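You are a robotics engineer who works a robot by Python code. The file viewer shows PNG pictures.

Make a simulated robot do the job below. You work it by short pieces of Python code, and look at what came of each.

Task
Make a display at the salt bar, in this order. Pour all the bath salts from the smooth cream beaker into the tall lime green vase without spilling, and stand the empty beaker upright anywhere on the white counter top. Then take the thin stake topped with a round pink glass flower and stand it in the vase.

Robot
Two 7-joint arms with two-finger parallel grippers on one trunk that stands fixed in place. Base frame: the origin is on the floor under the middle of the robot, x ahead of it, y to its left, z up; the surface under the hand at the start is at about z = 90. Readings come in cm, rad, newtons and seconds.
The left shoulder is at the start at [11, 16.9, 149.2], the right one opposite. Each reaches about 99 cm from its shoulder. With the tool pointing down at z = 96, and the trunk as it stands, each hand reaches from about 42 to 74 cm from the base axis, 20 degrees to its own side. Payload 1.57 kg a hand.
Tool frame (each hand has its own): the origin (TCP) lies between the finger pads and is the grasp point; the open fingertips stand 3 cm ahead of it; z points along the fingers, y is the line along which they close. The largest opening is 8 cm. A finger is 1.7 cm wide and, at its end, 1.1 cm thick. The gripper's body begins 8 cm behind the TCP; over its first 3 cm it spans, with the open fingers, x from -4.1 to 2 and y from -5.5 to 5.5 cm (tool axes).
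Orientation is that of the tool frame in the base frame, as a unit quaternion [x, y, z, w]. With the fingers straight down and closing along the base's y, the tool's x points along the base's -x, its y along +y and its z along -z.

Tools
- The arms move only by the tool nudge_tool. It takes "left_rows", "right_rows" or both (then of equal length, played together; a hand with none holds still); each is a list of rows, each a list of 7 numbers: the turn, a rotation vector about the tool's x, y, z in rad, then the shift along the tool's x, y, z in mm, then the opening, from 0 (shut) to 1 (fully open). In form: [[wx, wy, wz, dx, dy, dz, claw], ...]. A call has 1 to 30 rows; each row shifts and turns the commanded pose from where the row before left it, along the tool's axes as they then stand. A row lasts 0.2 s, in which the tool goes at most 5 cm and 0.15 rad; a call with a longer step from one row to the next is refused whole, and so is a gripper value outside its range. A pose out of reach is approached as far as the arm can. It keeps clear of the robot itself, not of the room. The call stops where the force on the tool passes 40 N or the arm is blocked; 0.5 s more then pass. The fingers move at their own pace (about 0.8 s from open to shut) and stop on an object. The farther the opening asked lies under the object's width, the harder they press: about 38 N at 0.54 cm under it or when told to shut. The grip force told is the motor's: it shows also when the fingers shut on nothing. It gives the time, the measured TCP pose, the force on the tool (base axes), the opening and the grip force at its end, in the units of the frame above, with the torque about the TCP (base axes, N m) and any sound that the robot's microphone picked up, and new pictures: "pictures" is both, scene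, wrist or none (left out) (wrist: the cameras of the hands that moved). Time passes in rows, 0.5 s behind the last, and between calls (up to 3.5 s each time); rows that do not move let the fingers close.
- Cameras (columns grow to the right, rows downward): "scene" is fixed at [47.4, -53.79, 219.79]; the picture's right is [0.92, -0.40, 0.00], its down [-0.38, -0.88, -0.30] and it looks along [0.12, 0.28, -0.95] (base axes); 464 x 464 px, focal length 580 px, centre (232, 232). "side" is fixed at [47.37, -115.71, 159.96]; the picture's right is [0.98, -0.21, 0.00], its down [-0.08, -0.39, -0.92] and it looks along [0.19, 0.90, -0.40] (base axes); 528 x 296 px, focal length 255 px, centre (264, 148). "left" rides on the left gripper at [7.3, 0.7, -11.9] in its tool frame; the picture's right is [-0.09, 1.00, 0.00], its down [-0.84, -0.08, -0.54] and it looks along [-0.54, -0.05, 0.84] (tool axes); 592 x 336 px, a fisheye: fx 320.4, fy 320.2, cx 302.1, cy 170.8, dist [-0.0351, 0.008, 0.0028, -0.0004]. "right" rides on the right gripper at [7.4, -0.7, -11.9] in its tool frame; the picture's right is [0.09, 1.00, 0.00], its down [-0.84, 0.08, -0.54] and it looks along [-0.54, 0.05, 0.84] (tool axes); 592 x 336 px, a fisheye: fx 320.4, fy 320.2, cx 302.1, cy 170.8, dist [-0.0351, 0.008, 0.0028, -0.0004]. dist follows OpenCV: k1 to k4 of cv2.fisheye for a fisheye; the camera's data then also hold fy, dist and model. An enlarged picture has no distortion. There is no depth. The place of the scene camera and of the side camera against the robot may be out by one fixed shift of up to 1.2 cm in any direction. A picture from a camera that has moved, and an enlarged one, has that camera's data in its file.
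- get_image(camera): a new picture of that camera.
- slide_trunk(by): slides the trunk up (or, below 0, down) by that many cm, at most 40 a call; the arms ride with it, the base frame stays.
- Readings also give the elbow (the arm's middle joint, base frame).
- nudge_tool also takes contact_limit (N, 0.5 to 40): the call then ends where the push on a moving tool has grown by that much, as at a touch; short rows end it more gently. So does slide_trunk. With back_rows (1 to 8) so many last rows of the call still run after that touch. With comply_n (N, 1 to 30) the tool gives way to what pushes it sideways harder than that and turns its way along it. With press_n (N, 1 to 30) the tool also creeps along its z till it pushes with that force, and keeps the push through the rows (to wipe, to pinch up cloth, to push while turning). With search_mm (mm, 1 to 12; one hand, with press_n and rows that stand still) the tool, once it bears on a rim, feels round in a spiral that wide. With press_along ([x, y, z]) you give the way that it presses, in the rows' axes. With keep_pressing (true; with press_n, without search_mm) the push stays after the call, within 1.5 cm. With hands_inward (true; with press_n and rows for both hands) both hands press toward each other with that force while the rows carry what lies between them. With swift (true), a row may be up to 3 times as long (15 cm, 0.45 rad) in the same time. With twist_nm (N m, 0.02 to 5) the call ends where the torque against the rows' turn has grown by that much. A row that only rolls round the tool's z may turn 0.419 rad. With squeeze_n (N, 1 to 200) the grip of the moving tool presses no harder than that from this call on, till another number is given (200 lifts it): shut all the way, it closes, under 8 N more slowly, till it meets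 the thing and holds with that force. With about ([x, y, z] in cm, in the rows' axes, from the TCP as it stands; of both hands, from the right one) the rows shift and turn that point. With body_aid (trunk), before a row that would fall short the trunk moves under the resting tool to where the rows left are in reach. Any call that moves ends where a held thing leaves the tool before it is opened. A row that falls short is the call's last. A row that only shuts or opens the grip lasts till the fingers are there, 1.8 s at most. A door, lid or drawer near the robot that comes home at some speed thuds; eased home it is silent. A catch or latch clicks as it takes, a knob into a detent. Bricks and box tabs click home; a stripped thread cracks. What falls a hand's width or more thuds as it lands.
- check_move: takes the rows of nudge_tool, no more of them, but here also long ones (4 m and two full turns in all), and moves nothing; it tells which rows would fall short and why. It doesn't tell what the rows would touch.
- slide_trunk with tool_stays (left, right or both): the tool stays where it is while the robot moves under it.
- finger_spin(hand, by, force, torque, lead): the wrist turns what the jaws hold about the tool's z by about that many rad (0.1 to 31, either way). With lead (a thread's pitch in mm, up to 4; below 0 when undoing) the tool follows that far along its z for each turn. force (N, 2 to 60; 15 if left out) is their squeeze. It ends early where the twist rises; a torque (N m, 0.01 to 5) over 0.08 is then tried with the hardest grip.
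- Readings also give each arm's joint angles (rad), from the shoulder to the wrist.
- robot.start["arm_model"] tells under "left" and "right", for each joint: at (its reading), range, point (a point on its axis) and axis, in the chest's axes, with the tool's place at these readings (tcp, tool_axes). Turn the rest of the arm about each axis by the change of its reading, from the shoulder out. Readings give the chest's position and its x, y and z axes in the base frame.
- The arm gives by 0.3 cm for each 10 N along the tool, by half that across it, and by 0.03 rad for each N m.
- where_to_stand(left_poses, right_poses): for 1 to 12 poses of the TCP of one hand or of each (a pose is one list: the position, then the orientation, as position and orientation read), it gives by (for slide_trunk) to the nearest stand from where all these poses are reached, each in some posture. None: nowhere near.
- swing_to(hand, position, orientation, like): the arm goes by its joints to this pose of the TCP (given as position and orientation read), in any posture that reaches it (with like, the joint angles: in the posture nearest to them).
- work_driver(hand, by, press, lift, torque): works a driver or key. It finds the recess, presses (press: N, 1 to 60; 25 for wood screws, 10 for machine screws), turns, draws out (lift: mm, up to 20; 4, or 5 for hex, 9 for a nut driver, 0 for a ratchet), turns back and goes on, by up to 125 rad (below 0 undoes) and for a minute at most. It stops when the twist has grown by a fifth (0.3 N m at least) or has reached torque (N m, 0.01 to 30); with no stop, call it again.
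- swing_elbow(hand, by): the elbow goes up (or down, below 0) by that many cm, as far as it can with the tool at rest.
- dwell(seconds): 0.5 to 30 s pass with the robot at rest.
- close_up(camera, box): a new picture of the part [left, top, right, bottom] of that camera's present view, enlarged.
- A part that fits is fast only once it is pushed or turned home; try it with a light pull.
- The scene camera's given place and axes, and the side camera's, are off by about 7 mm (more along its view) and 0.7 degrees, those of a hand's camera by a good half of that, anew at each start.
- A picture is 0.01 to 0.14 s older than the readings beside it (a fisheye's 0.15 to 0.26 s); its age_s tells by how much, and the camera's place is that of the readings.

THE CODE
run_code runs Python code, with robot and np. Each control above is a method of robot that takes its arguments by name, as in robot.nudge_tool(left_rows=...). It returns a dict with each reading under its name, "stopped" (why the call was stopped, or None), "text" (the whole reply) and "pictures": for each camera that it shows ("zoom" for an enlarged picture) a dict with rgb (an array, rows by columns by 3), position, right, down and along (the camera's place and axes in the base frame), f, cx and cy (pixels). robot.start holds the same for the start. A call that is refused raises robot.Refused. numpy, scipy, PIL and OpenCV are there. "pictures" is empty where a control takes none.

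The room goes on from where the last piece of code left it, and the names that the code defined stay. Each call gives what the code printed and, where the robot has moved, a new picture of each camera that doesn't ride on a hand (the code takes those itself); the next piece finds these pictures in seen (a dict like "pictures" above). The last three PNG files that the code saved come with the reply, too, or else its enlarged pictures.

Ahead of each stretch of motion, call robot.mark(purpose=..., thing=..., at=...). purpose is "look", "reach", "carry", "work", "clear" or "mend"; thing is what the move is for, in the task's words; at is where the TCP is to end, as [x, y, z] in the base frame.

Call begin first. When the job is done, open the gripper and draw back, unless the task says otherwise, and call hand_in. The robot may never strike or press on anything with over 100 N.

Request:
begin()

```text
The code runs in /workdir/runs/start0.
time: 0.0
left_position: [65.43, 16.75, 118.63]
left_orientation: [0.0, 1.0, 0.001, -0.001]
left_contact_force: [-0.2, -0.3, 0.2]
left_moment: [-0.01, -0.02, 0.0]
left_opening: 7.99
left_grip_force: 0.1
left_joint angles: [0.887, 0.607, -0.565, 0.08, 0.25, -0.661, 0.337]
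left_elbow: [46.96, 23.49, 141.88]
right_position: [37.37, -67.96, 118.59]
right_orientation: [0.0, 1.0, 0.001, -0.001]
right_contact_force: [-0.2, -0.4, 0.4]
right_moment: [-0.01, 0.02, 0.0]
right_opening: 7.98
right_grip_force: 0.1
right_joint angles: [1.763, 0.607, -0.431, 0.056, 0.206, -0.651, -0.838]
right_elbow: [24.06, -53.13, 142.27]
trunk travel left (down, up): [-80.5, 8.5]
chest position: [0.42, -0.08, 140.73]
chest axes: [[1.0, 0.0, -0.0025], [0.0, 1.0, 0.0011], [0.0025, -0.0011, 1.0]]
at 0 s; pictures: scene, side
```

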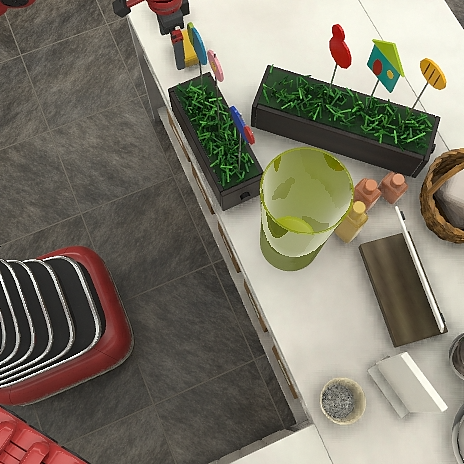

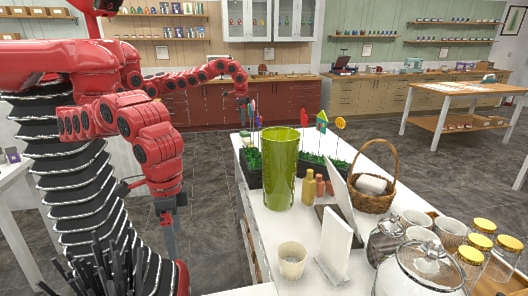

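```python
from PIL import Image
import json
print(robot.start.keys())
print(robot.start['text'] if 'text' in robot.start else '')
print(robot.start['arm_model'])
def save(p,name,s=1):
    im=Image.fromarray(p['rgb'])
    if s!=1: im=im.resize((int(im.width*s),int(im.height*s)),Image.LANCZOS)
    im.save(name)
r=robot.close_up(camera='scene',box=[150,0,290,140]); z1=r['pictures']['zoom']; save(z1,'a.png'); print({k:v for k,v in z1.items() if k!='rgb'}, z1['rgb'].shape)
r=robot.close_up(camera='side',box=[220,80,320,180]); z2=r['pictures']['zoom']; save(z2,'b.png')
r=robot.close_up(camera='side',box=[220,90,420,296]); z3=r['pictures']['zoom']; save(z3,'c.png')
```

```text
dict_keys(['stopped', 'text', 'time', 'left_position', 'left_orientation', 'left_contact_force', 'left_moment', 'left_opening', 'left_grip_force', 'left_joint angles', 'left_elbow', 'right_position', 'right_orientation', 'right_contact_force', 'right_moment', 'right_opening', 'right_grip_force', 'right_joint angles', 'right_elbow', 'trunk travel left (down, up)', 'chest position', 'chest axes', 'pictures', 'arm_model'])
time: 0.0
left_position: [65.43, 16.75, 118.63]
left_orientation: [0.0, 1.0, 0.001, -0.001]
left_contact_force: [-0.2, -0.3, 0.2]
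left_moment: [-0.01, -0.02, 0.0]
left_opening: 7.99
left_grip_force: 0.1
left_joint angles: [0.887, 0.607, -0.565, 0.08, 0.25, -0.661, 0.337]
left_elbow: [46.96, 23.49, 141.88]
right_position: [37.37, -67.96, 118.59]
right_orientation: [0.0, 1.0, 0.001, -0.001]
right_contact_force: [-0.2, -0.4, 0.4]
right_moment: [-0.01, 0.02, 0.0]
right_opening: 7.98
right_grip_force: 0.1
right_joint angles: [1.763, 0.607, -0.431, 0.056, 0.206, -0.651, -0.838]
right_elbow: [24.06, -53.13, 142.27]
trunk travel left (down, up): [-80.5, 8.5]
chest position: [0.42, -0.08, 140.73]
chest axes: [[1.0, 0.0, -0.0025], [0.0, 1.0, 0.0011], [0.0025, -0.0011, 1.0]]
{'left': {'at': [0.88593, 0.6079, -0.56601, 0.07994, 0.24993, -0.66235, 0.33685], 'range': [[-2.46091, 2.46091], [-0.41888, 0.64577], [-0.62832, 0.62832], [-0.29671, 0.64577], [-2.86234, 2.86234], [-0.68068, 0.68068], [-3.00197, 3.00197]], 'point': [[10.62, 17.1, 8.56], [16.16, 23.81, -6.66], [25.04, 29.83, -3.98], [46.49, 23.51, 1.15], [51.45, 21.78, 3.5], [64.79, 17.11, -0.19], [64.81, 17.1, -6.19]], 'axis': [[-0.0025, 0.0011, 1.0], [2.3235, -1.8977, 0.008], [-0.3214, -0.3854, 1.936], [-0.8995, -3.7912, -0.9042], [-0.8619, 0.3017, -0.4076], [-0.991, -2.8316, -0.0005], [-0.0036, 0.0011, 1.0]], 'slides': [False, False, False, False, False, False, False], 'tcp': [64.87, 17.09, -21.69], 'tool_axes': [[-1.0, -0.0002, -0.0036], [-0.0002, 1.0, -0.0011], [0.0036, -0.0011, -1.0]]}, 'right': {'at': [1.76243, 0.60685, -0.43162, 0.0562, 0.20525, -0.65048, -0.83758], 'range': [[-2.46091, 2.46091], [-0.41888, 0.64577], [-0.62832, 0.62832], [-0.29671, 0.64577], [-2.86234, 2.86234], [-0.68068, 0.68068], [-3.00197, 3.00197]], 'point': [[10.62, -16.77, 8.6], [9.01, -25.31, -6.63], [9.34, -36.22, -3.9], [23.75, -53.22, 1.71], [27.32, -57.19, 3.86], [36.77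, -67.67, -0.18], [36.8, -67.68, -6.18]], 'axis': [[0.0025, -0.0011, -1.0], [-2.945, 0.5716, -0.0081], [-0.0893, -0.4877, -1.9376], [-3.1157, -2.3948, 0.7465], [0.6198, -0.6895, 0.3748], [-2.2292, -2.0076, -0.007], [0.0042, -0.0011, -1.0]], 'slides': [False, False, False, False, False, False, False], 'tcp': [36.86, -67.7, -21.68], 'tool_axes': [[-1.0, 0.0, -0.0042], [0.0, 1.0, -0.0011], [0.0042, -0.0011, -1.0]]}}
{'position': array([ 47.4 , -53.79, 219.79]), 'right': array([ 0.9182, -0.396 ,  0.    ]), 'down': array([-0.3776, -0.8756, -0.3013]), 'along': array([ 0.1193,  0.2767, -0.9535]), 'f': 1923.2, 'cx': 271.8, 'cy': 768.9, 'age_s': 0.082} (464, 464, 3)
at 0 s; pictures: a.png, b.png, c.png
```

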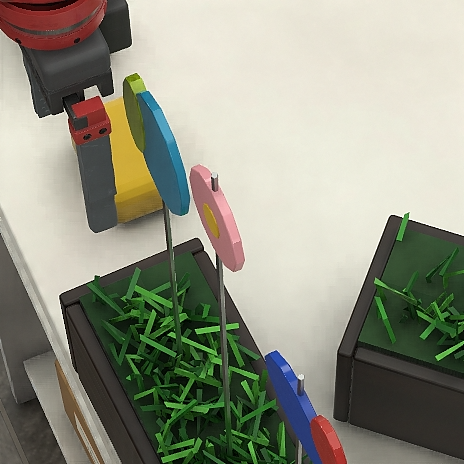

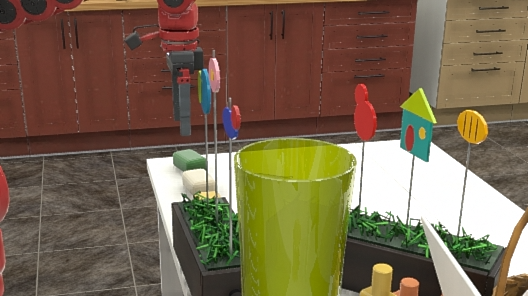

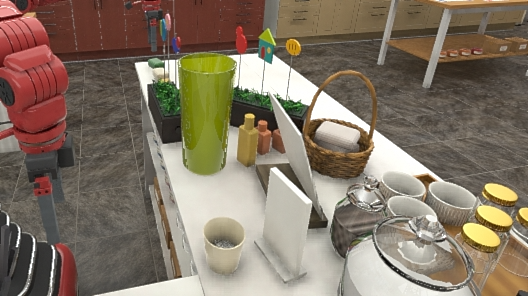

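```python
L0=robot.get_image(camera='left')['pictures']['left']; save(L0,'a.png',2)
R0=robot.get_image(camera='right')['pictures']['right']; save(R0,'b.png',2)
S0=robot.get_image(camera='scene')['pictures']['scene']; save(S0,'c.png',2)
D0=robot.get_image(camera='side')['pictures']['side']
for p in (L0,R0,S0,D0): print({k:v for k,v in p.items() if k!='rgb'})
```

```text
{'position': array([ 58.27,  17.46, 130.55]), 'right': array([9.230e-02, 9.958e-01, 4.000e-04]), 'down': array([ 0.8366, -0.0778,  0.5423]), 'along': array([ 0.54  , -0.0497, -0.8402]), 'f': 320.4, 'cx': 302.1, 'cy': 170.8, 'fy': 320.2, 'dist': array([-0.0351,  0.008 ,  0.0028, -0.0004]), 'model': 'fisheye', 'age_s': 0.154}
{'position': array([ 30.35, -68.62, 130.52]), 'right': array([-0.0927,  0.9957,  0.0017]), 'down': array([0.8376, 0.077 , 0.5408]), 'along': array([ 0.5383,  0.0515, -0.8411]), 'f': 320.4, 'cx': 302.1, 'cy': 170.8, 'fy': 320.2, 'dist': array([-0.0351,  0.008 ,  0.0028, -0.0004]), 'model': 'fisheye', 'age_s': 0.201}
{'position': array([ 47.4 , -53.79, 219.79]), 'right': array([ 0.9182, -0.396 ,  0.    ]), 'down': array([-0.3776, -0.8756, -0.3013]), 'along': array([ 0.1193,  0.2767, -0.9535]), 'f': 580.3, 'cx': 232.0, 'cy': 232.0, 'age_s': 0.082}
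{'position': array([  47.37, -115.71,  159.96]), 'right': array([ 0.9776, -0.2105,  0.    ]), 'down': array([-0.0842, -0.3909, -0.9166]), 'along': array([ 0.1929,  0.896 , -0.3999]), 'f': 255.1, 'cx': 264.0, 'cy': 148.0, 'age_s': 0.071}
at 0 s; pictures: a.png, b.png, c.png
```

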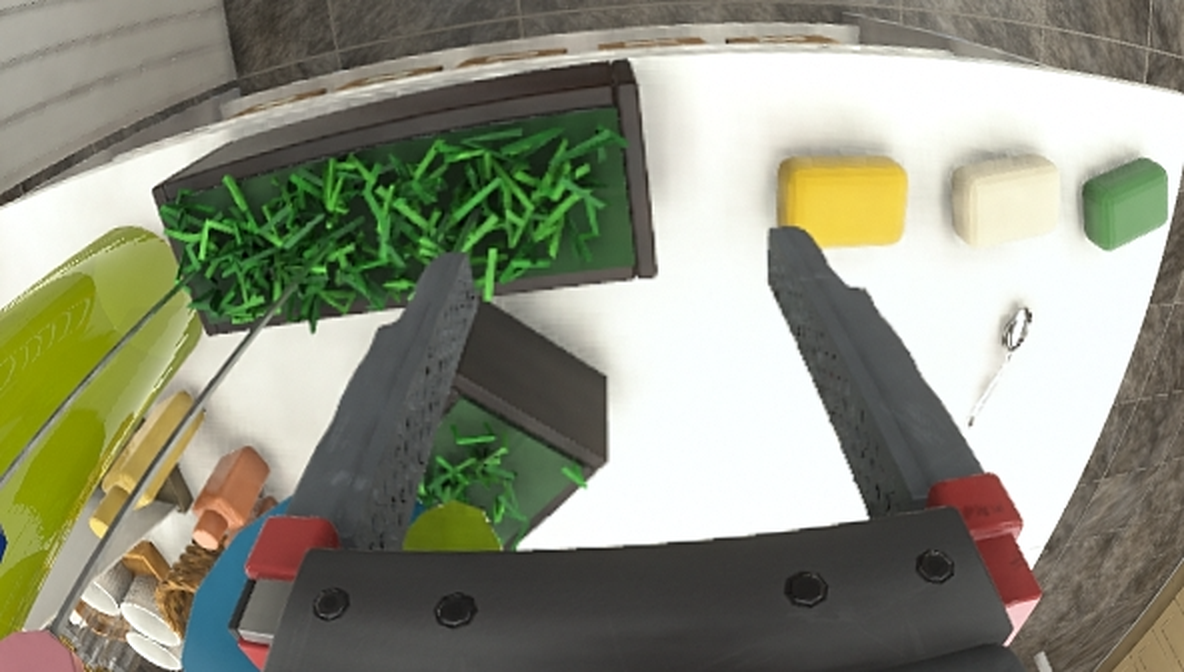

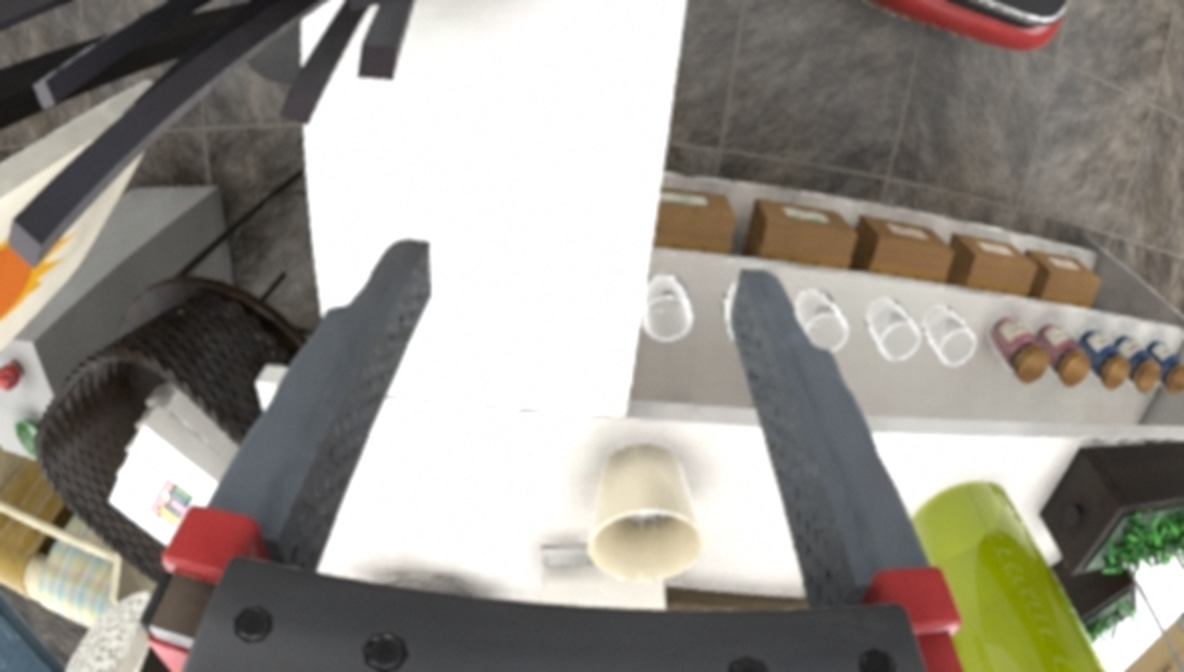

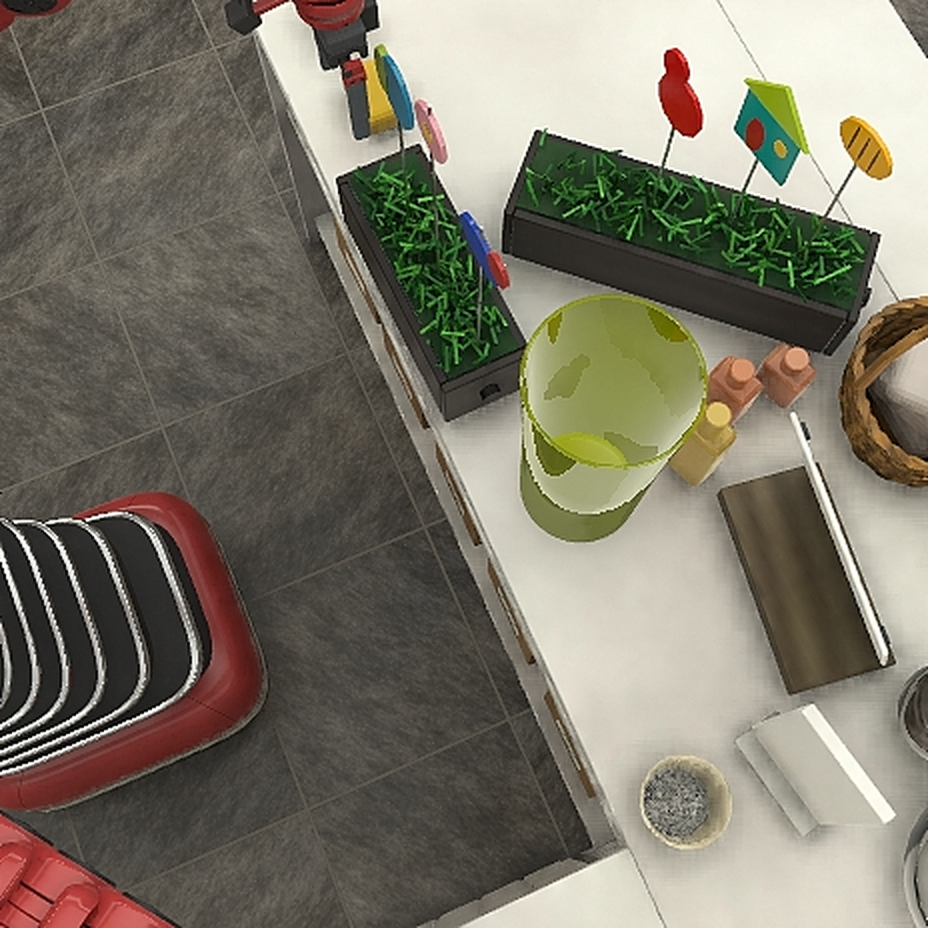

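```python
import cv2
from scipy.spatial.transform import Rotation as Rot
from scipy.optimize import least_squares
def ray(p,u,v):
    if p.get('model')=='fisheye':
        K=np.array([[p['f'],0,p['cx']],[0,p['fy'],p['cy']],[0,0,1]])
        x,y=cv2.fisheye.undistortPoints(np.array([[[u,v]]],float),K,np.array(p['dist']))[0,0]
    else:
        x=(u-p['cx'])/p['f']; y=(v-p['cy'])/p.get('fy',p['f'])
    d=x*np.array(p['right'])+y*np.array(p['down'])+np.array(p['along'])
    return np.array(p['position'],float), d/np.linalg.norm(d)
def onz(p,u,v,z):
    o,d=ray(p,u,v); return o+d*(z-o[2])/d[2]
def tri(*obs):
    A=np.zeros((3,3));b=np.zeros(3);rs=[]
    for p,u,v in obs:
        o,d=ray(p,u,v);M=np.eye(3)-np.outer(d,d);A+=M;b+=M@o;rs.append((M,o))
    X=np.linalg.solve(A,b)
    return X,[float(np.linalg.norm(M@(X-o))) for M,o in rs]
def proj(p,X):
    X=np.atleast_2d(X)-np.array(p['position'])
    c=np.stack([X@p['right'],X@p['down'],X@p['along']],1)
    if p.get('model')=='fisheye':
        r=np.hypot(c[:,0],c[:,1]);th=np.arctan2(r,c[:,2]);k=p['dist']
        td=th*(1+k[0]*th**2+k[1]*th**4+k[2]*th**6+k[3]*th**8)
        return np.stack([p['cx']+p['f']*td*c[:,0]/r,p['cy']+p['fy']*td*c[:,1]/r],1)
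    return np.stack([p['cx']+p['f']*c[:,0]/c[:,2],p['cy']+p.get('fy',p['f'])*c[:,1]/c[:,2]],1)
def zoom(cam,box,name=None,s=2):
    z=robot.close_up(camera=cam,box=box)['pictures']['zoom']
    if name: save(z,name,s)
    return z
np.set_printoptions(precision=3,suppress=True)
zb1=zoom('scene',[304,362,382,440],'a.png')
zb2=zoom('side',[250,235,338,285],'b.png')
zb3=zoom('right',[252,212,400,296],'c.png')
for p in (zb1,zb2,zb3): print({k:v for k,v in p.items() if k!='rgb'},p['rgb'].shape)
```

```text
{'position': array([ 47.4 , -53.79, 219.79]), 'right': array([ 0.918, -0.396,  0.   ]), 'down': array([-0.378, -0.876, -0.301]), 'along': array([ 0.119,  0.277, -0.954]), 'f': 3451.8, 'cx': -428.3, 'cy': -773.3, 'age_s': 0.082} (464, 464, 3)
{'position': array([  47.37, -115.71,  159.96]), 'right': array([ 0.978, -0.21 ,  0.   ]), 'down': array([-0.084, -0.391, -0.917]), 'along': array([ 0.193,  0.896, -0.4  ]), 'f': 1510.0, 'cx': 86.4, 'cy': -515.0, 'age_s': 0.071} (296, 528, 3)
{'position': array([ 30.35, -68.62, 130.52]), 'right': array([-0.093,  0.996,  0.002]), 'down': array([0.838, 0.077, 0.541]), 'along': array([ 0.538,  0.051, -0.841]), 'f': 1174.7, 'cx': 196.6, 'cy': -33.2, 'age_s': 0.201} (592, 592, 3)
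at 0 s; pictures: a.png, b.png, c.png
```

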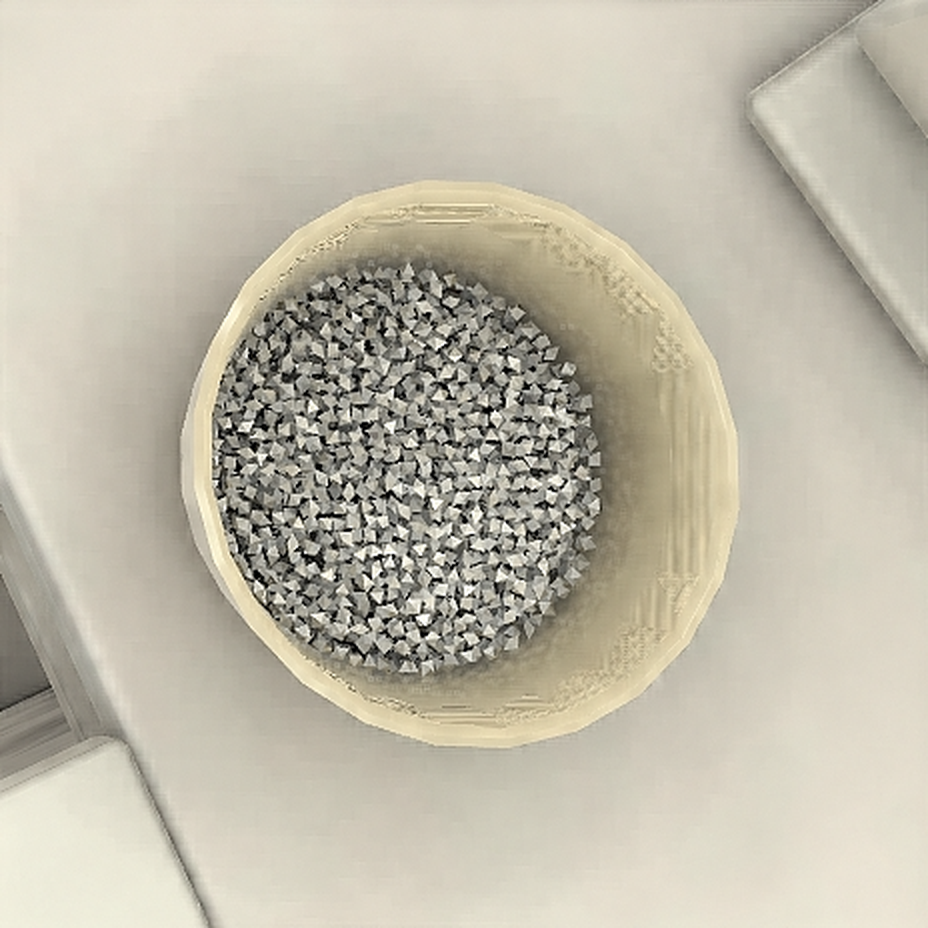

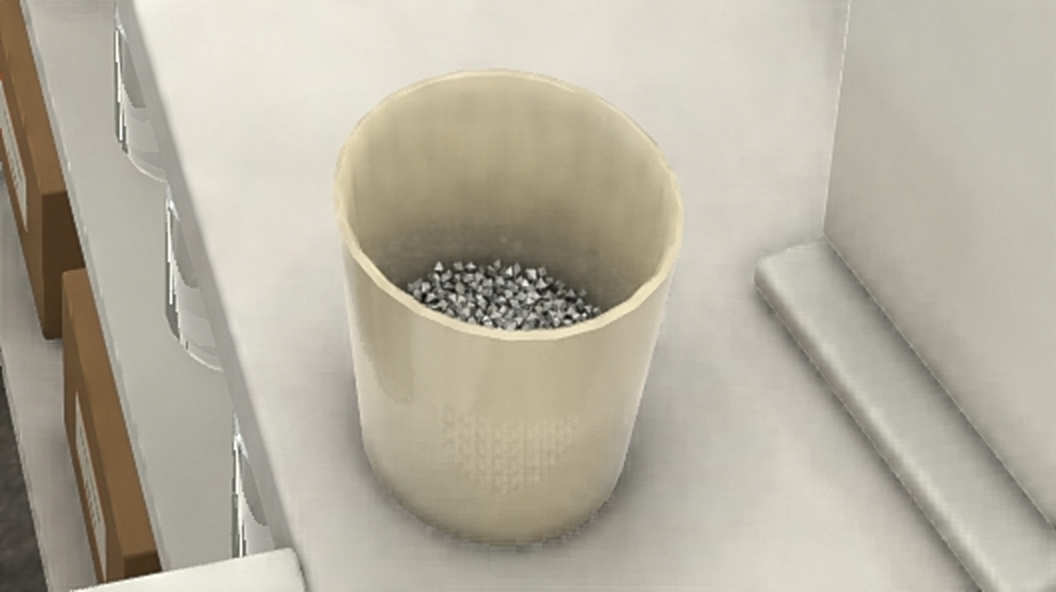

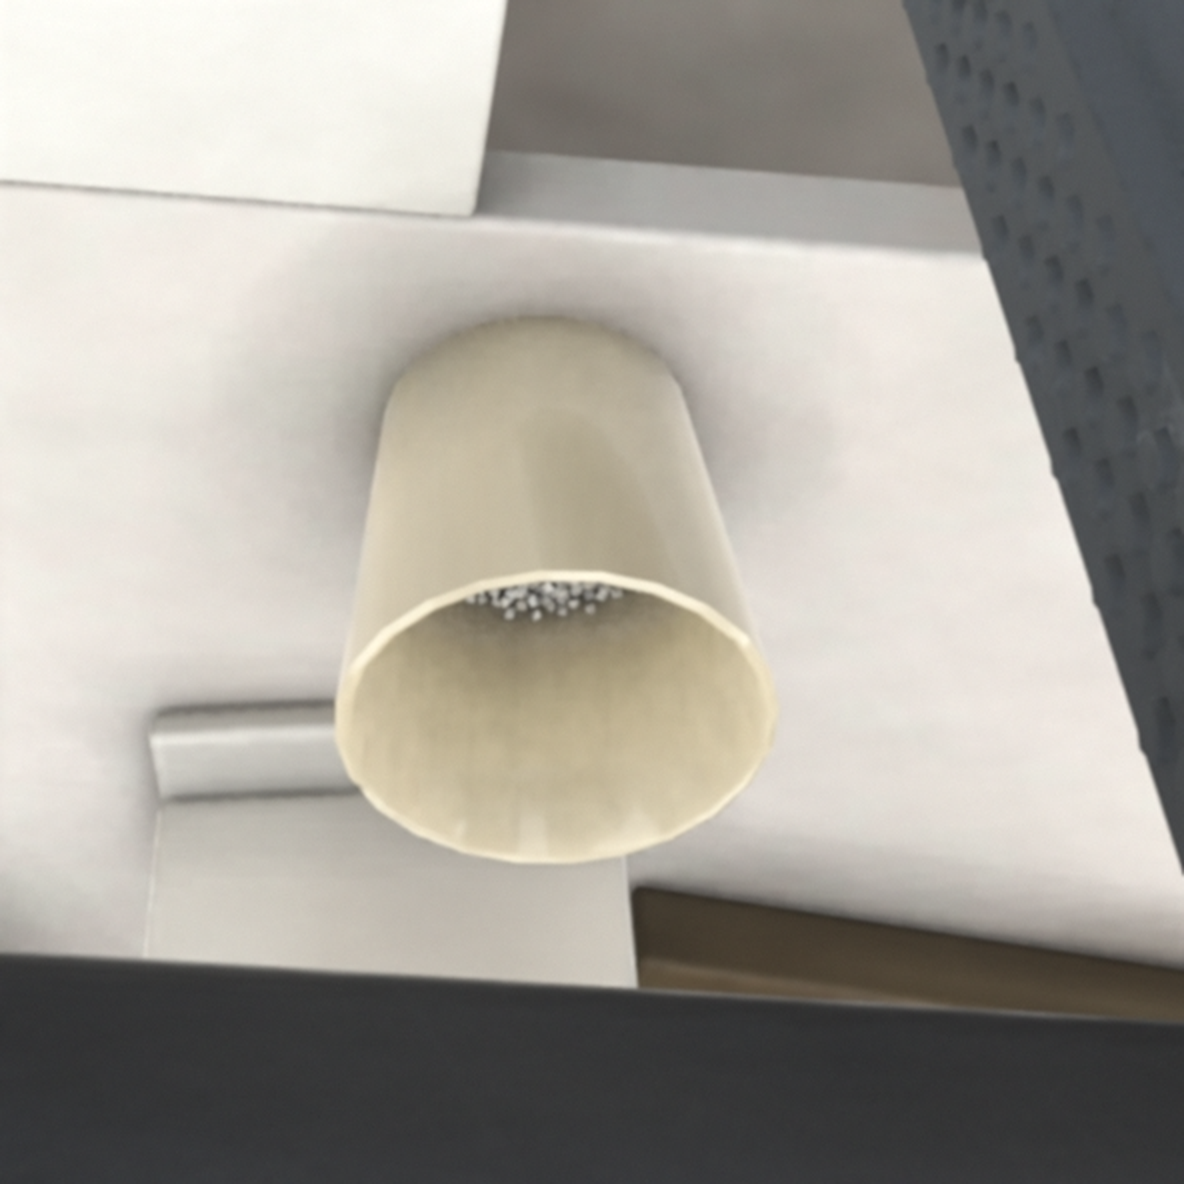

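```python
def fitcircle(obs,x0,fixz=None):
    def res(x):
        z=x[3] if fixz is None else fixz
        out=[]
        for p,pts in obs:
            for u,v in pts:
                P=onz(p,u,v,z); out.append(np.hypot(P[0]-x[0],P[1]-x[1])-x[2])
        return out
    s=least_squares(res,x0 if fixz is None else x0[:3]); return s.x,np.sqrt(np.mean(s.fun**2))
h=lambda L:[(u/2,v/2) for u,v in L]
rim1=h([(430,181),(500,185),(570,205),(632,245),(685,307),(722,380),(739,457),(733,537),(706,612),(660,675),(597,722),(522,746),(443,746),(365,727),(300,681),(245,618),(195,470),(198,390),(226,315),(283,245),(355,197)])
rim2=h([(500,69),(580,86),(640,125),(678,180),(683,225),(660,285),(610,323),(555,339),(500,339),(440,325),(385,292),(345,245),(334,195),(345,140),(385,98),(440,74)])
rim3=h([(540,571),(605,572),(670,587),(750,640),(777,710),(755,780),(690,830),(600,860),(520,862),(430,840),(360,785),(335,725),(350,665),(400,615),(475,581)])
print(fitcircle([(zb1,rim1),(zb2,rim2),(zb3,rim3)],[68,-62,4.5,100]))
print(fitcircle([(zb1,rim1),(zb2,rim2)],[68,-62,4.5,100]))
print(fitcircle([(zb1,rim1),(zb3,rim3)],[68,-62,4.5,100]))
print(fitcircle([(zb2,rim2),(zb3,rim3)],[68,-62,4.5,100]))
for z in (99,100,101):
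  print(z,[fitcircle([o],[68,-62,4.5],z)[0] for o in [(zb1,rim1),(zb2,rim2),(zb3,rim3)]])
ft2=h([(368,462),(395,502),(440,532),(500,547),(560,537),(600,510),(622,475)])
ft3=h([(392,390),(420,355),(475,326),(540,315),(600,325),(650,352),(680,388)])
for z in (89,90,91):
  print(z,[fitcircle([o],[68,-62,4.5],z)[0] for o in [(zb2,ft2),(zb3,ft3)]])
# inner corner
print(tri((zb1,112/2,738/2),(zb2,294/2,549/2),(zb3,472/2,215/2)))
zv1=zoom('scene',[240,140,375,275],'a.png')
zv2=zoom('side',[200,120,365,216],'b.png')
zv3=zoom('right',[420,200,592,336],'c.png')
```

```text
(array([ 68.505, -60.448,   4.573,  99.655]), np.float64(0.5775030227349035))
(array([ 68.563, -59.954,   4.575,  99.57 ]), np.float64(0.2005964911190668))
(array([ 69.107, -60.636,   4.603,  98.915]), np.float64(0.5477474074553746))
(array([ 67.456, -61.453,   4.39 , 100.753]), np.float64(0.44680410135762283))
99 [array([ 68.91 , -60.031,   4.593]), array([ 68.436, -59.373,   4.585]), array([ 69.256, -61.612,   4.518])]
100 [array([ 68.732, -59.979,   4.555]), array([ 68.091, -60.297,   4.51 ]), array([ 68.022, -61.834,   4.375])]
101 [array([ 68.554, -59.927,   4.517]), array([ 67.745, -61.222,   4.434]), array([ 66.788, -62.057,   4.232])]
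89 [array([ -9672.096, -35446.357,  36701.92 ]), array([ 70.92 , -61.335,   3.719])]
90 [array([ 68.598, -58.903,   3.639]), array([ 69.943, -61.51 ,   3.629])]
91 [array([ 68.294, -59.715,   3.587]), array([ 68.966, -61.686,   3.539])]
(array([ 62.199, -62.915,  91.644]), [0.7978400969444285, 0.3321000884750558, 0.9855954386281695])
at 0 s; pictures: a.png, b.png, c.png
```

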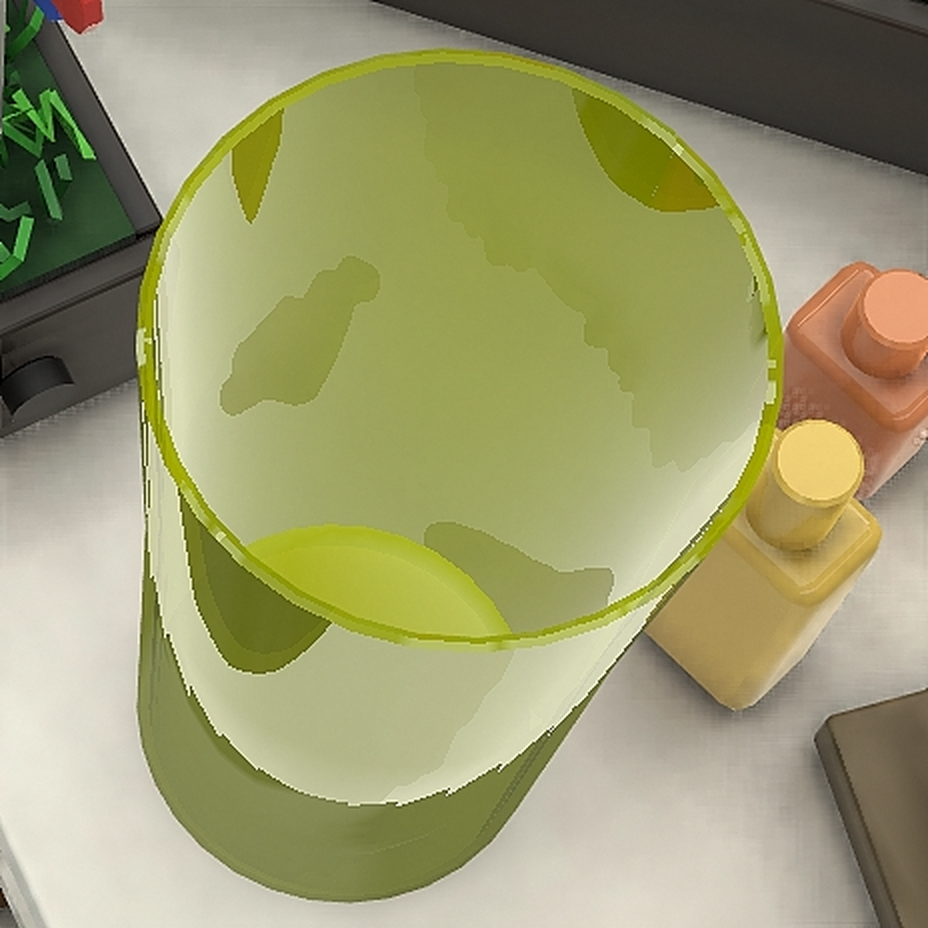

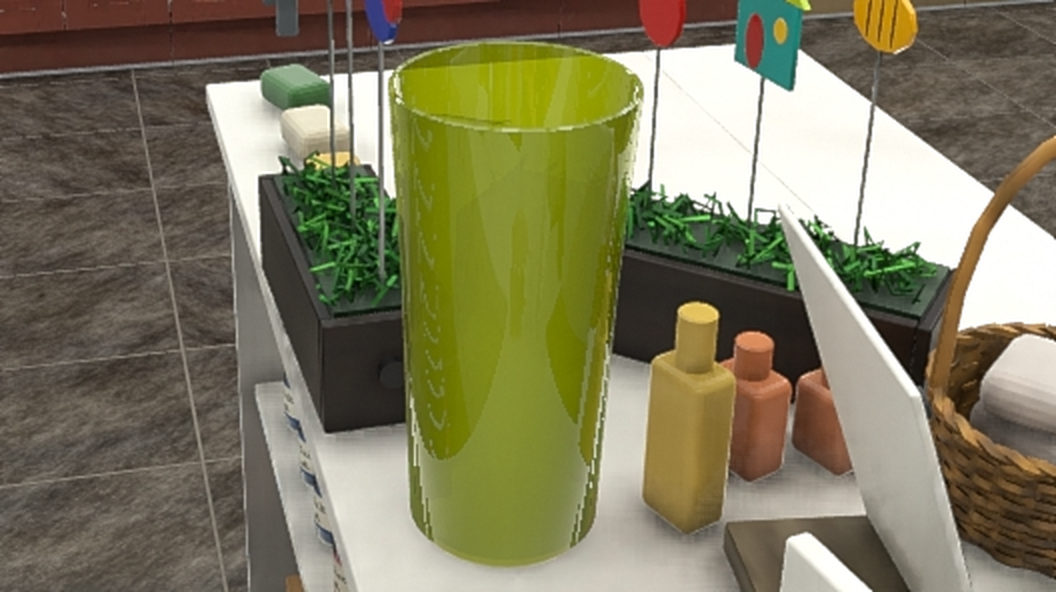

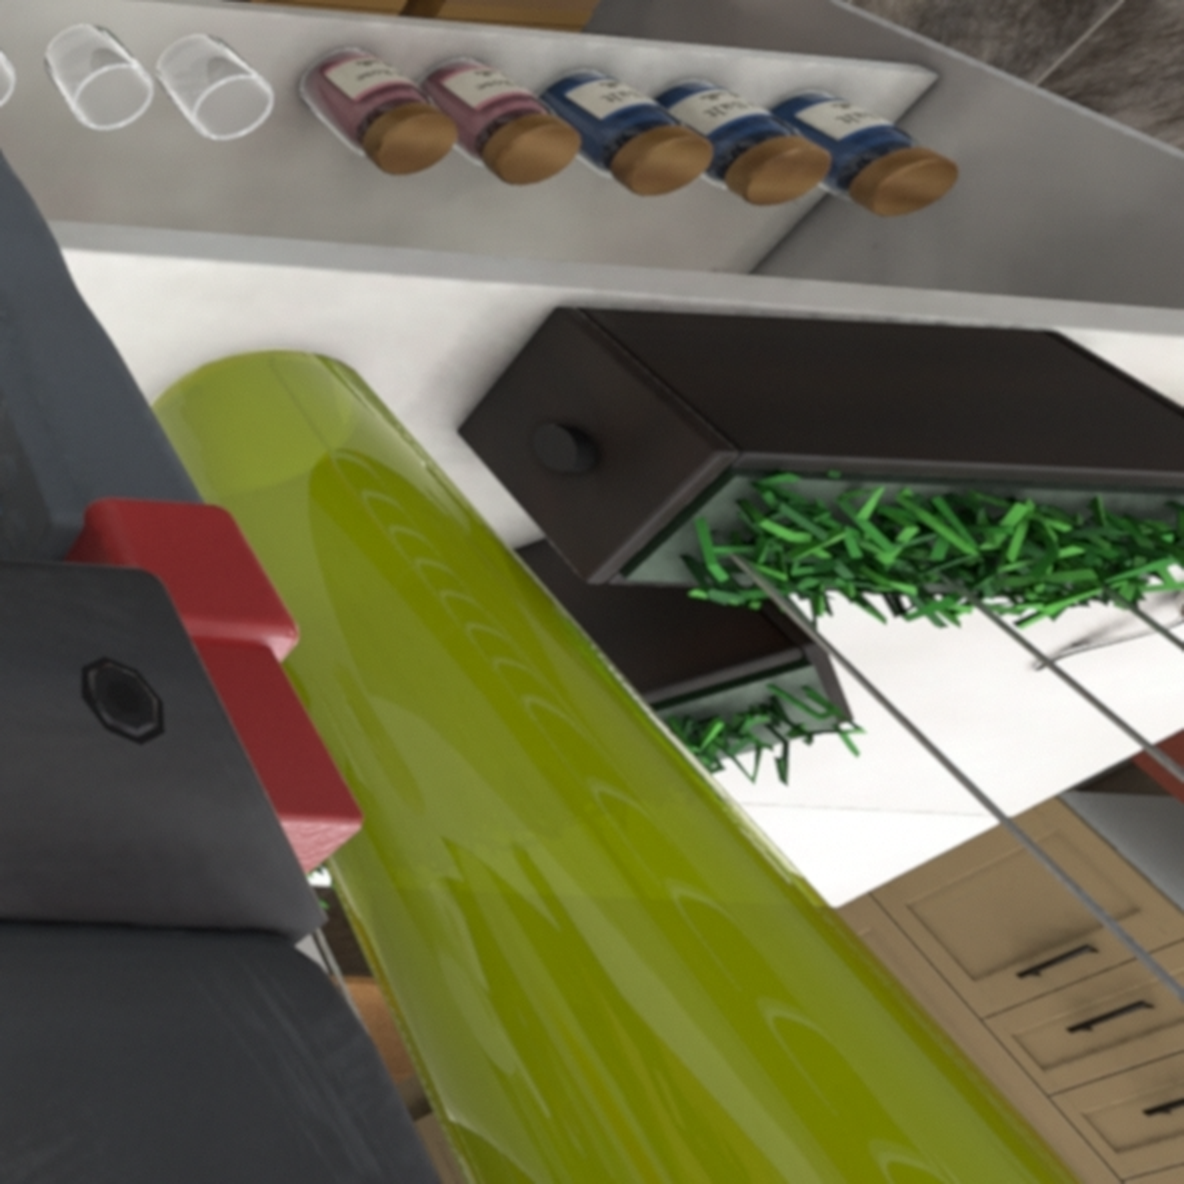

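```python
vr1=h([(450,48),(560,68),(665,125),(745,215),(780,320),(778,420),(735,520),(660,597),(560,644),(470,650),(380,635),(290,595),(205,530),(155,440),(137,340),(160,225),(225,130),(330,68)])
vr2=h([(515,40),(580,48),(625,66),(644,90),(628,115),(575,130),(510,133),(450,124),(405,106),(388,84),(405,62),(450,46)])
print(fitcircle([(zv1,vr1),(zv2,vr2)],[70,-23,7.5,122]))
vf1=h([(140,740),(165,805),(220,865),(290,895),(350,902),(420,888),(480,850)])
vf2=h([(412,520),(440,550),(480,564),(520,566),(560,555),(590,530)])
print(fitcircle([(zv1,vf1),(zv2,vf2)],[70,-23,6,90]))
print(fitcircle([(zv1,vf1)],[70,-23,6,90],90))
zs1=zoom('scene',[170,15,260,105],'a.png')
zs2=zoom('side',[205,92,305,148],'b.png')
zs3=zoom('left',[0,100,260,336],'c.png')
```

```text
(array([ 74.218, -24.211,   8.321, 124.734]), np.float64(0.25587649326863704))
(array([ 73.85 , -24.447,   6.402,  91.799]), np.float64(0.23966028390821645))
(array([ 74.799, -23.829,   6.818]), np.float64(0.02460318083839565))
at 0 s; pictures: a.png, b.png, c.png
```

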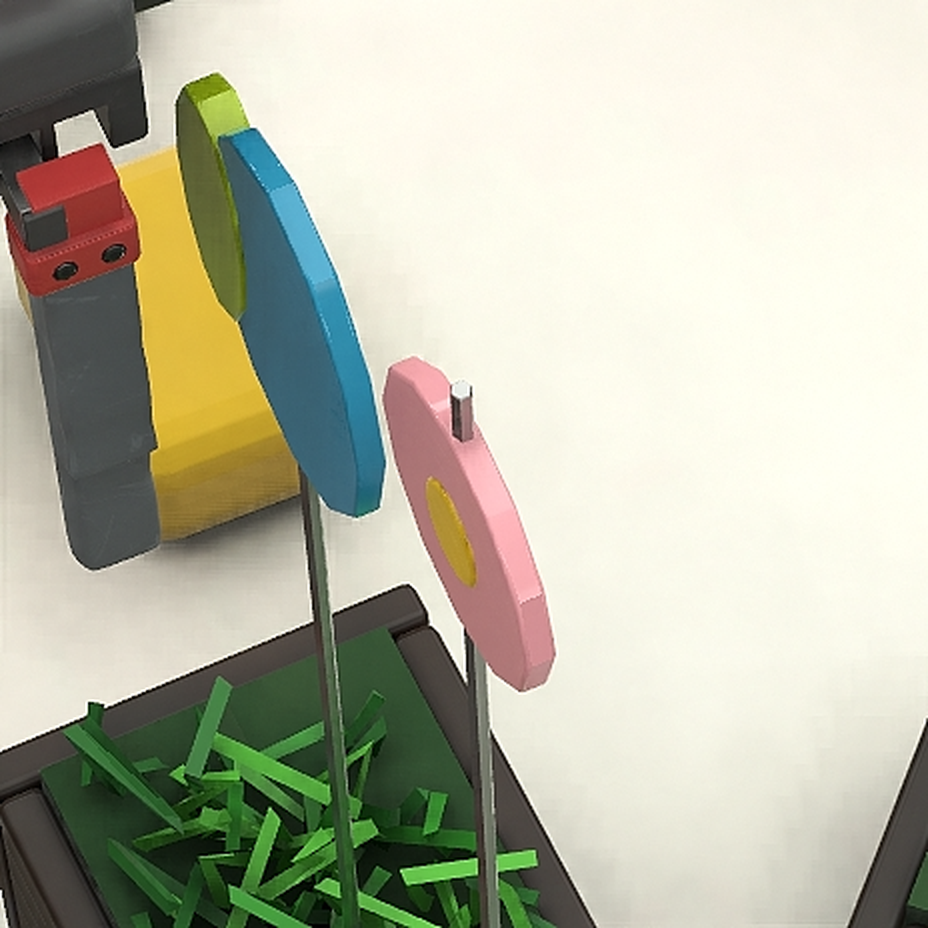

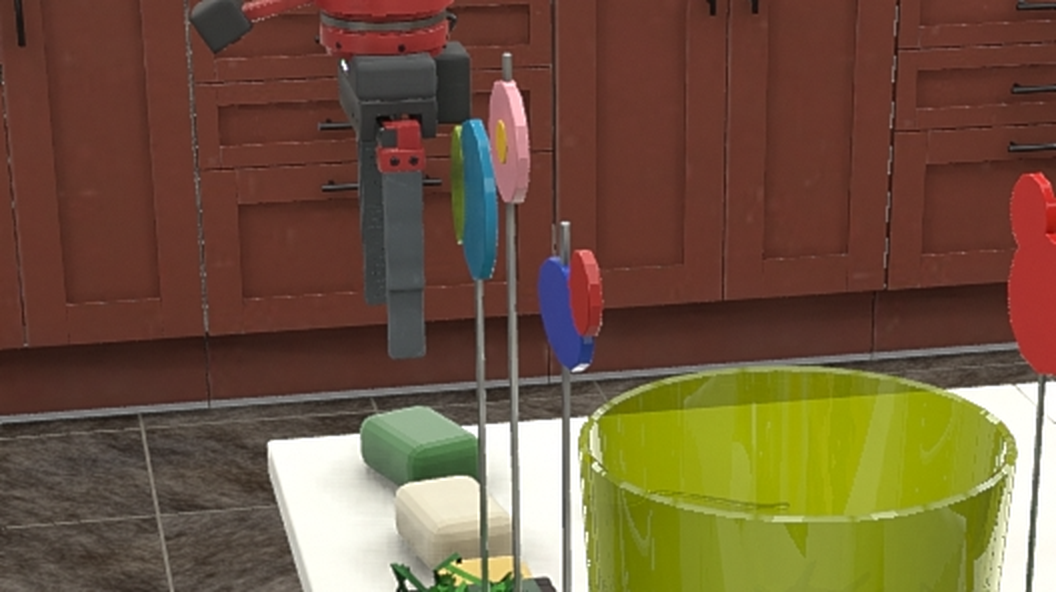

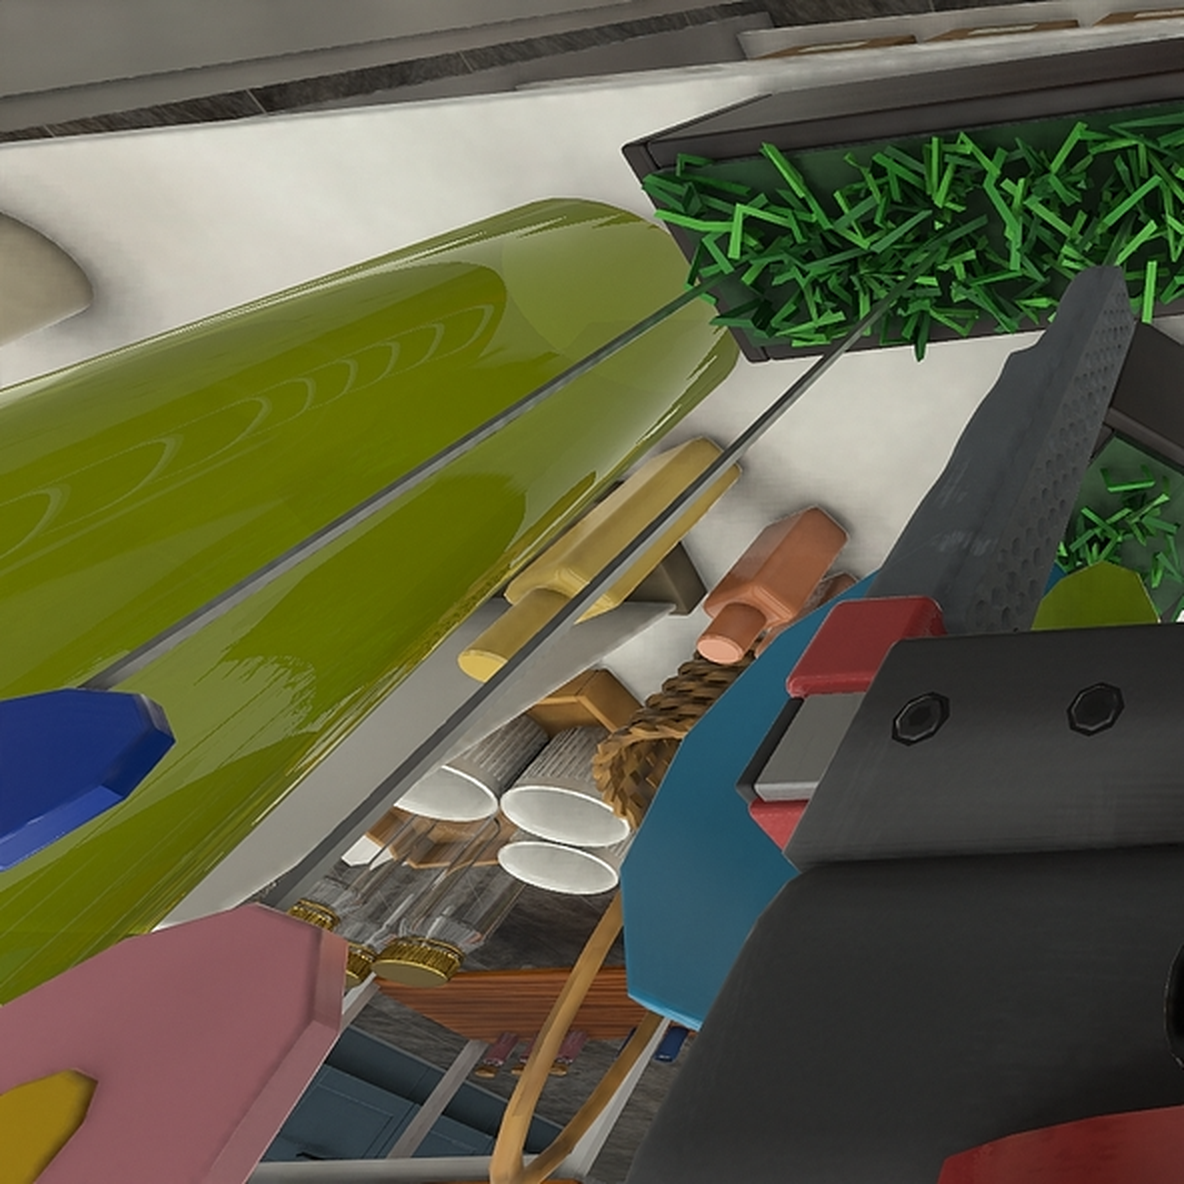

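```python
zg1=zoom('scene',[290,190,464,464],'a.png')
zg2=zoom('side',[260,150,470,296],'b.png')
zg3=zoom('side',[100,165,250,265],'c.png')
```

```text
at 0 s; pictures: a.png, b.png, c.png
```

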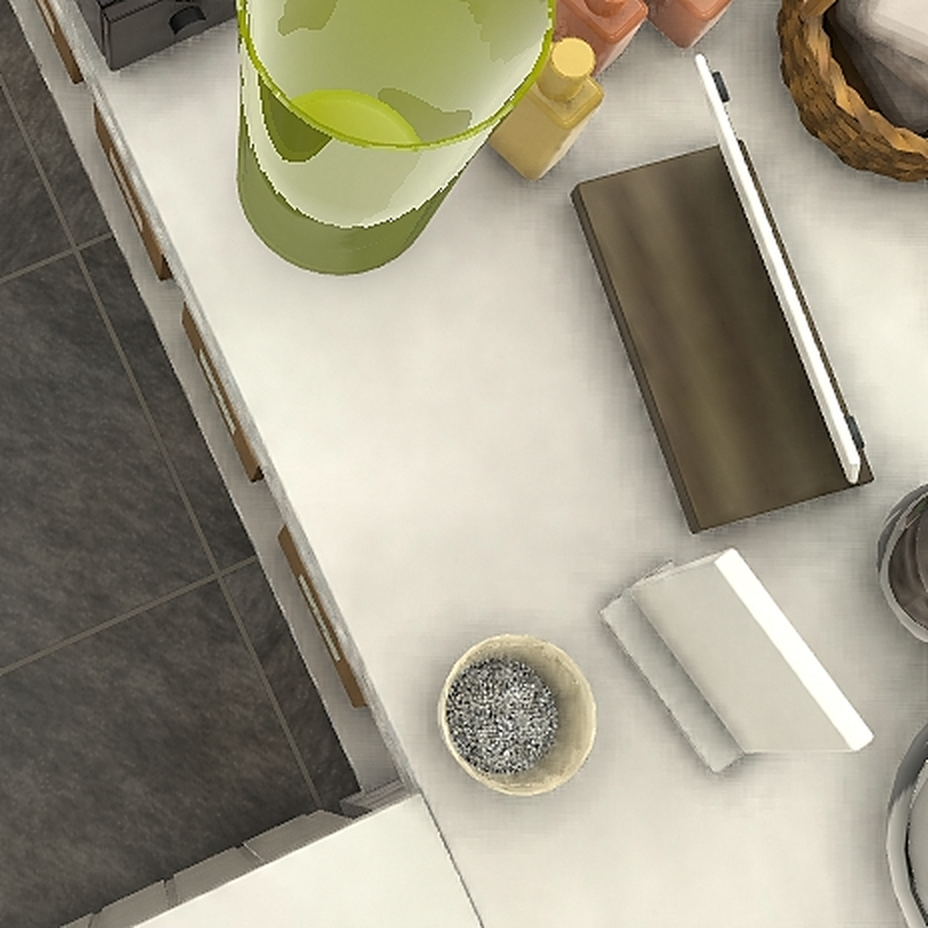

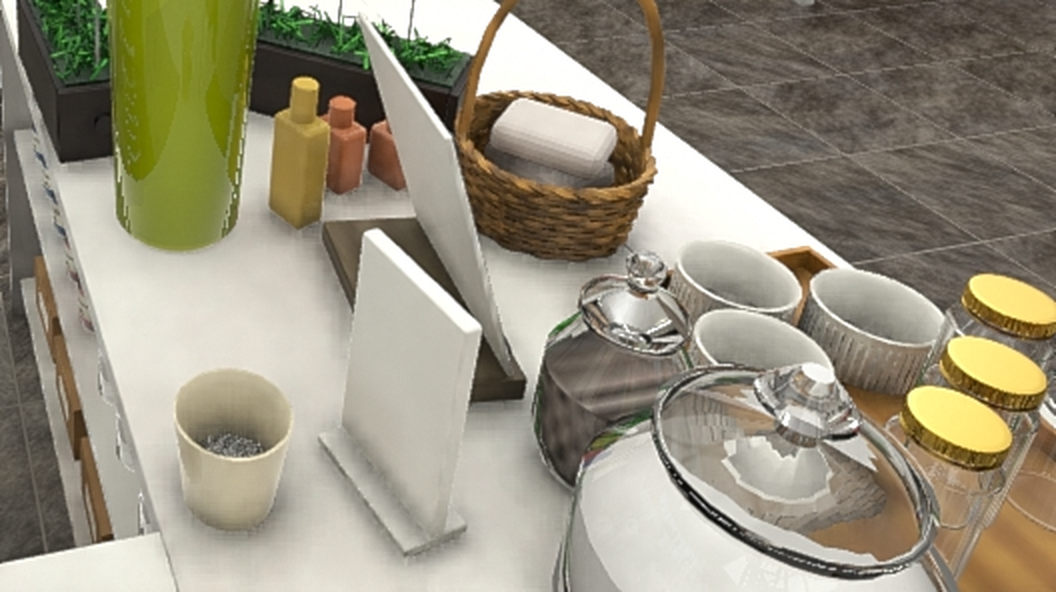

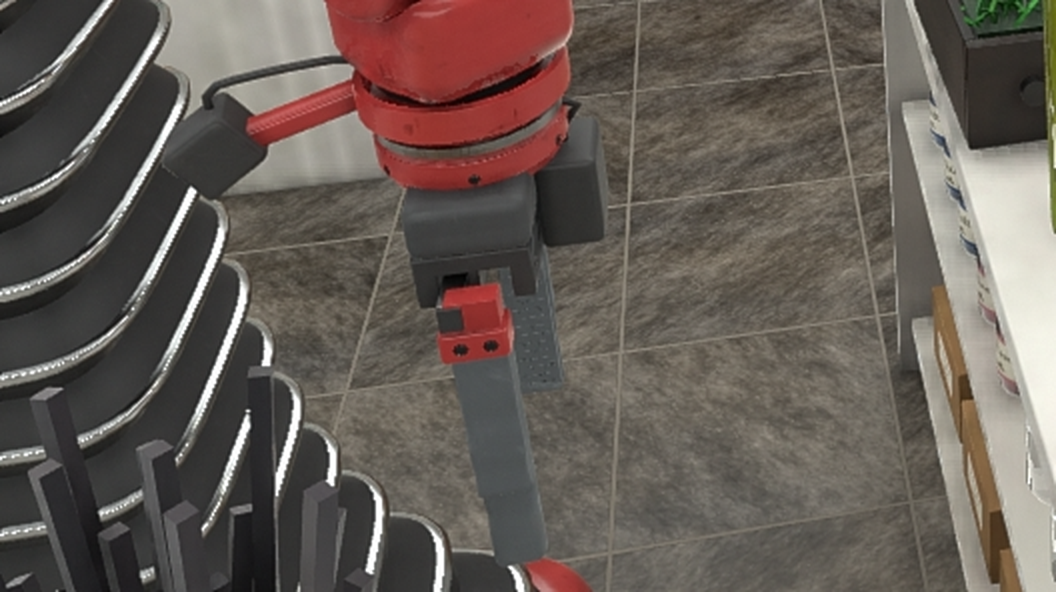

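```python
zp1=zoom('scene',[140,65,290,215],'a.png')
zp2=zoom('side',[210,138,310,194],'b.png')
zp3=zoom('left',[200,0,480,260],'c.png')
```

```text
at 0 s; pictures: a.png, b.png, c.png
```

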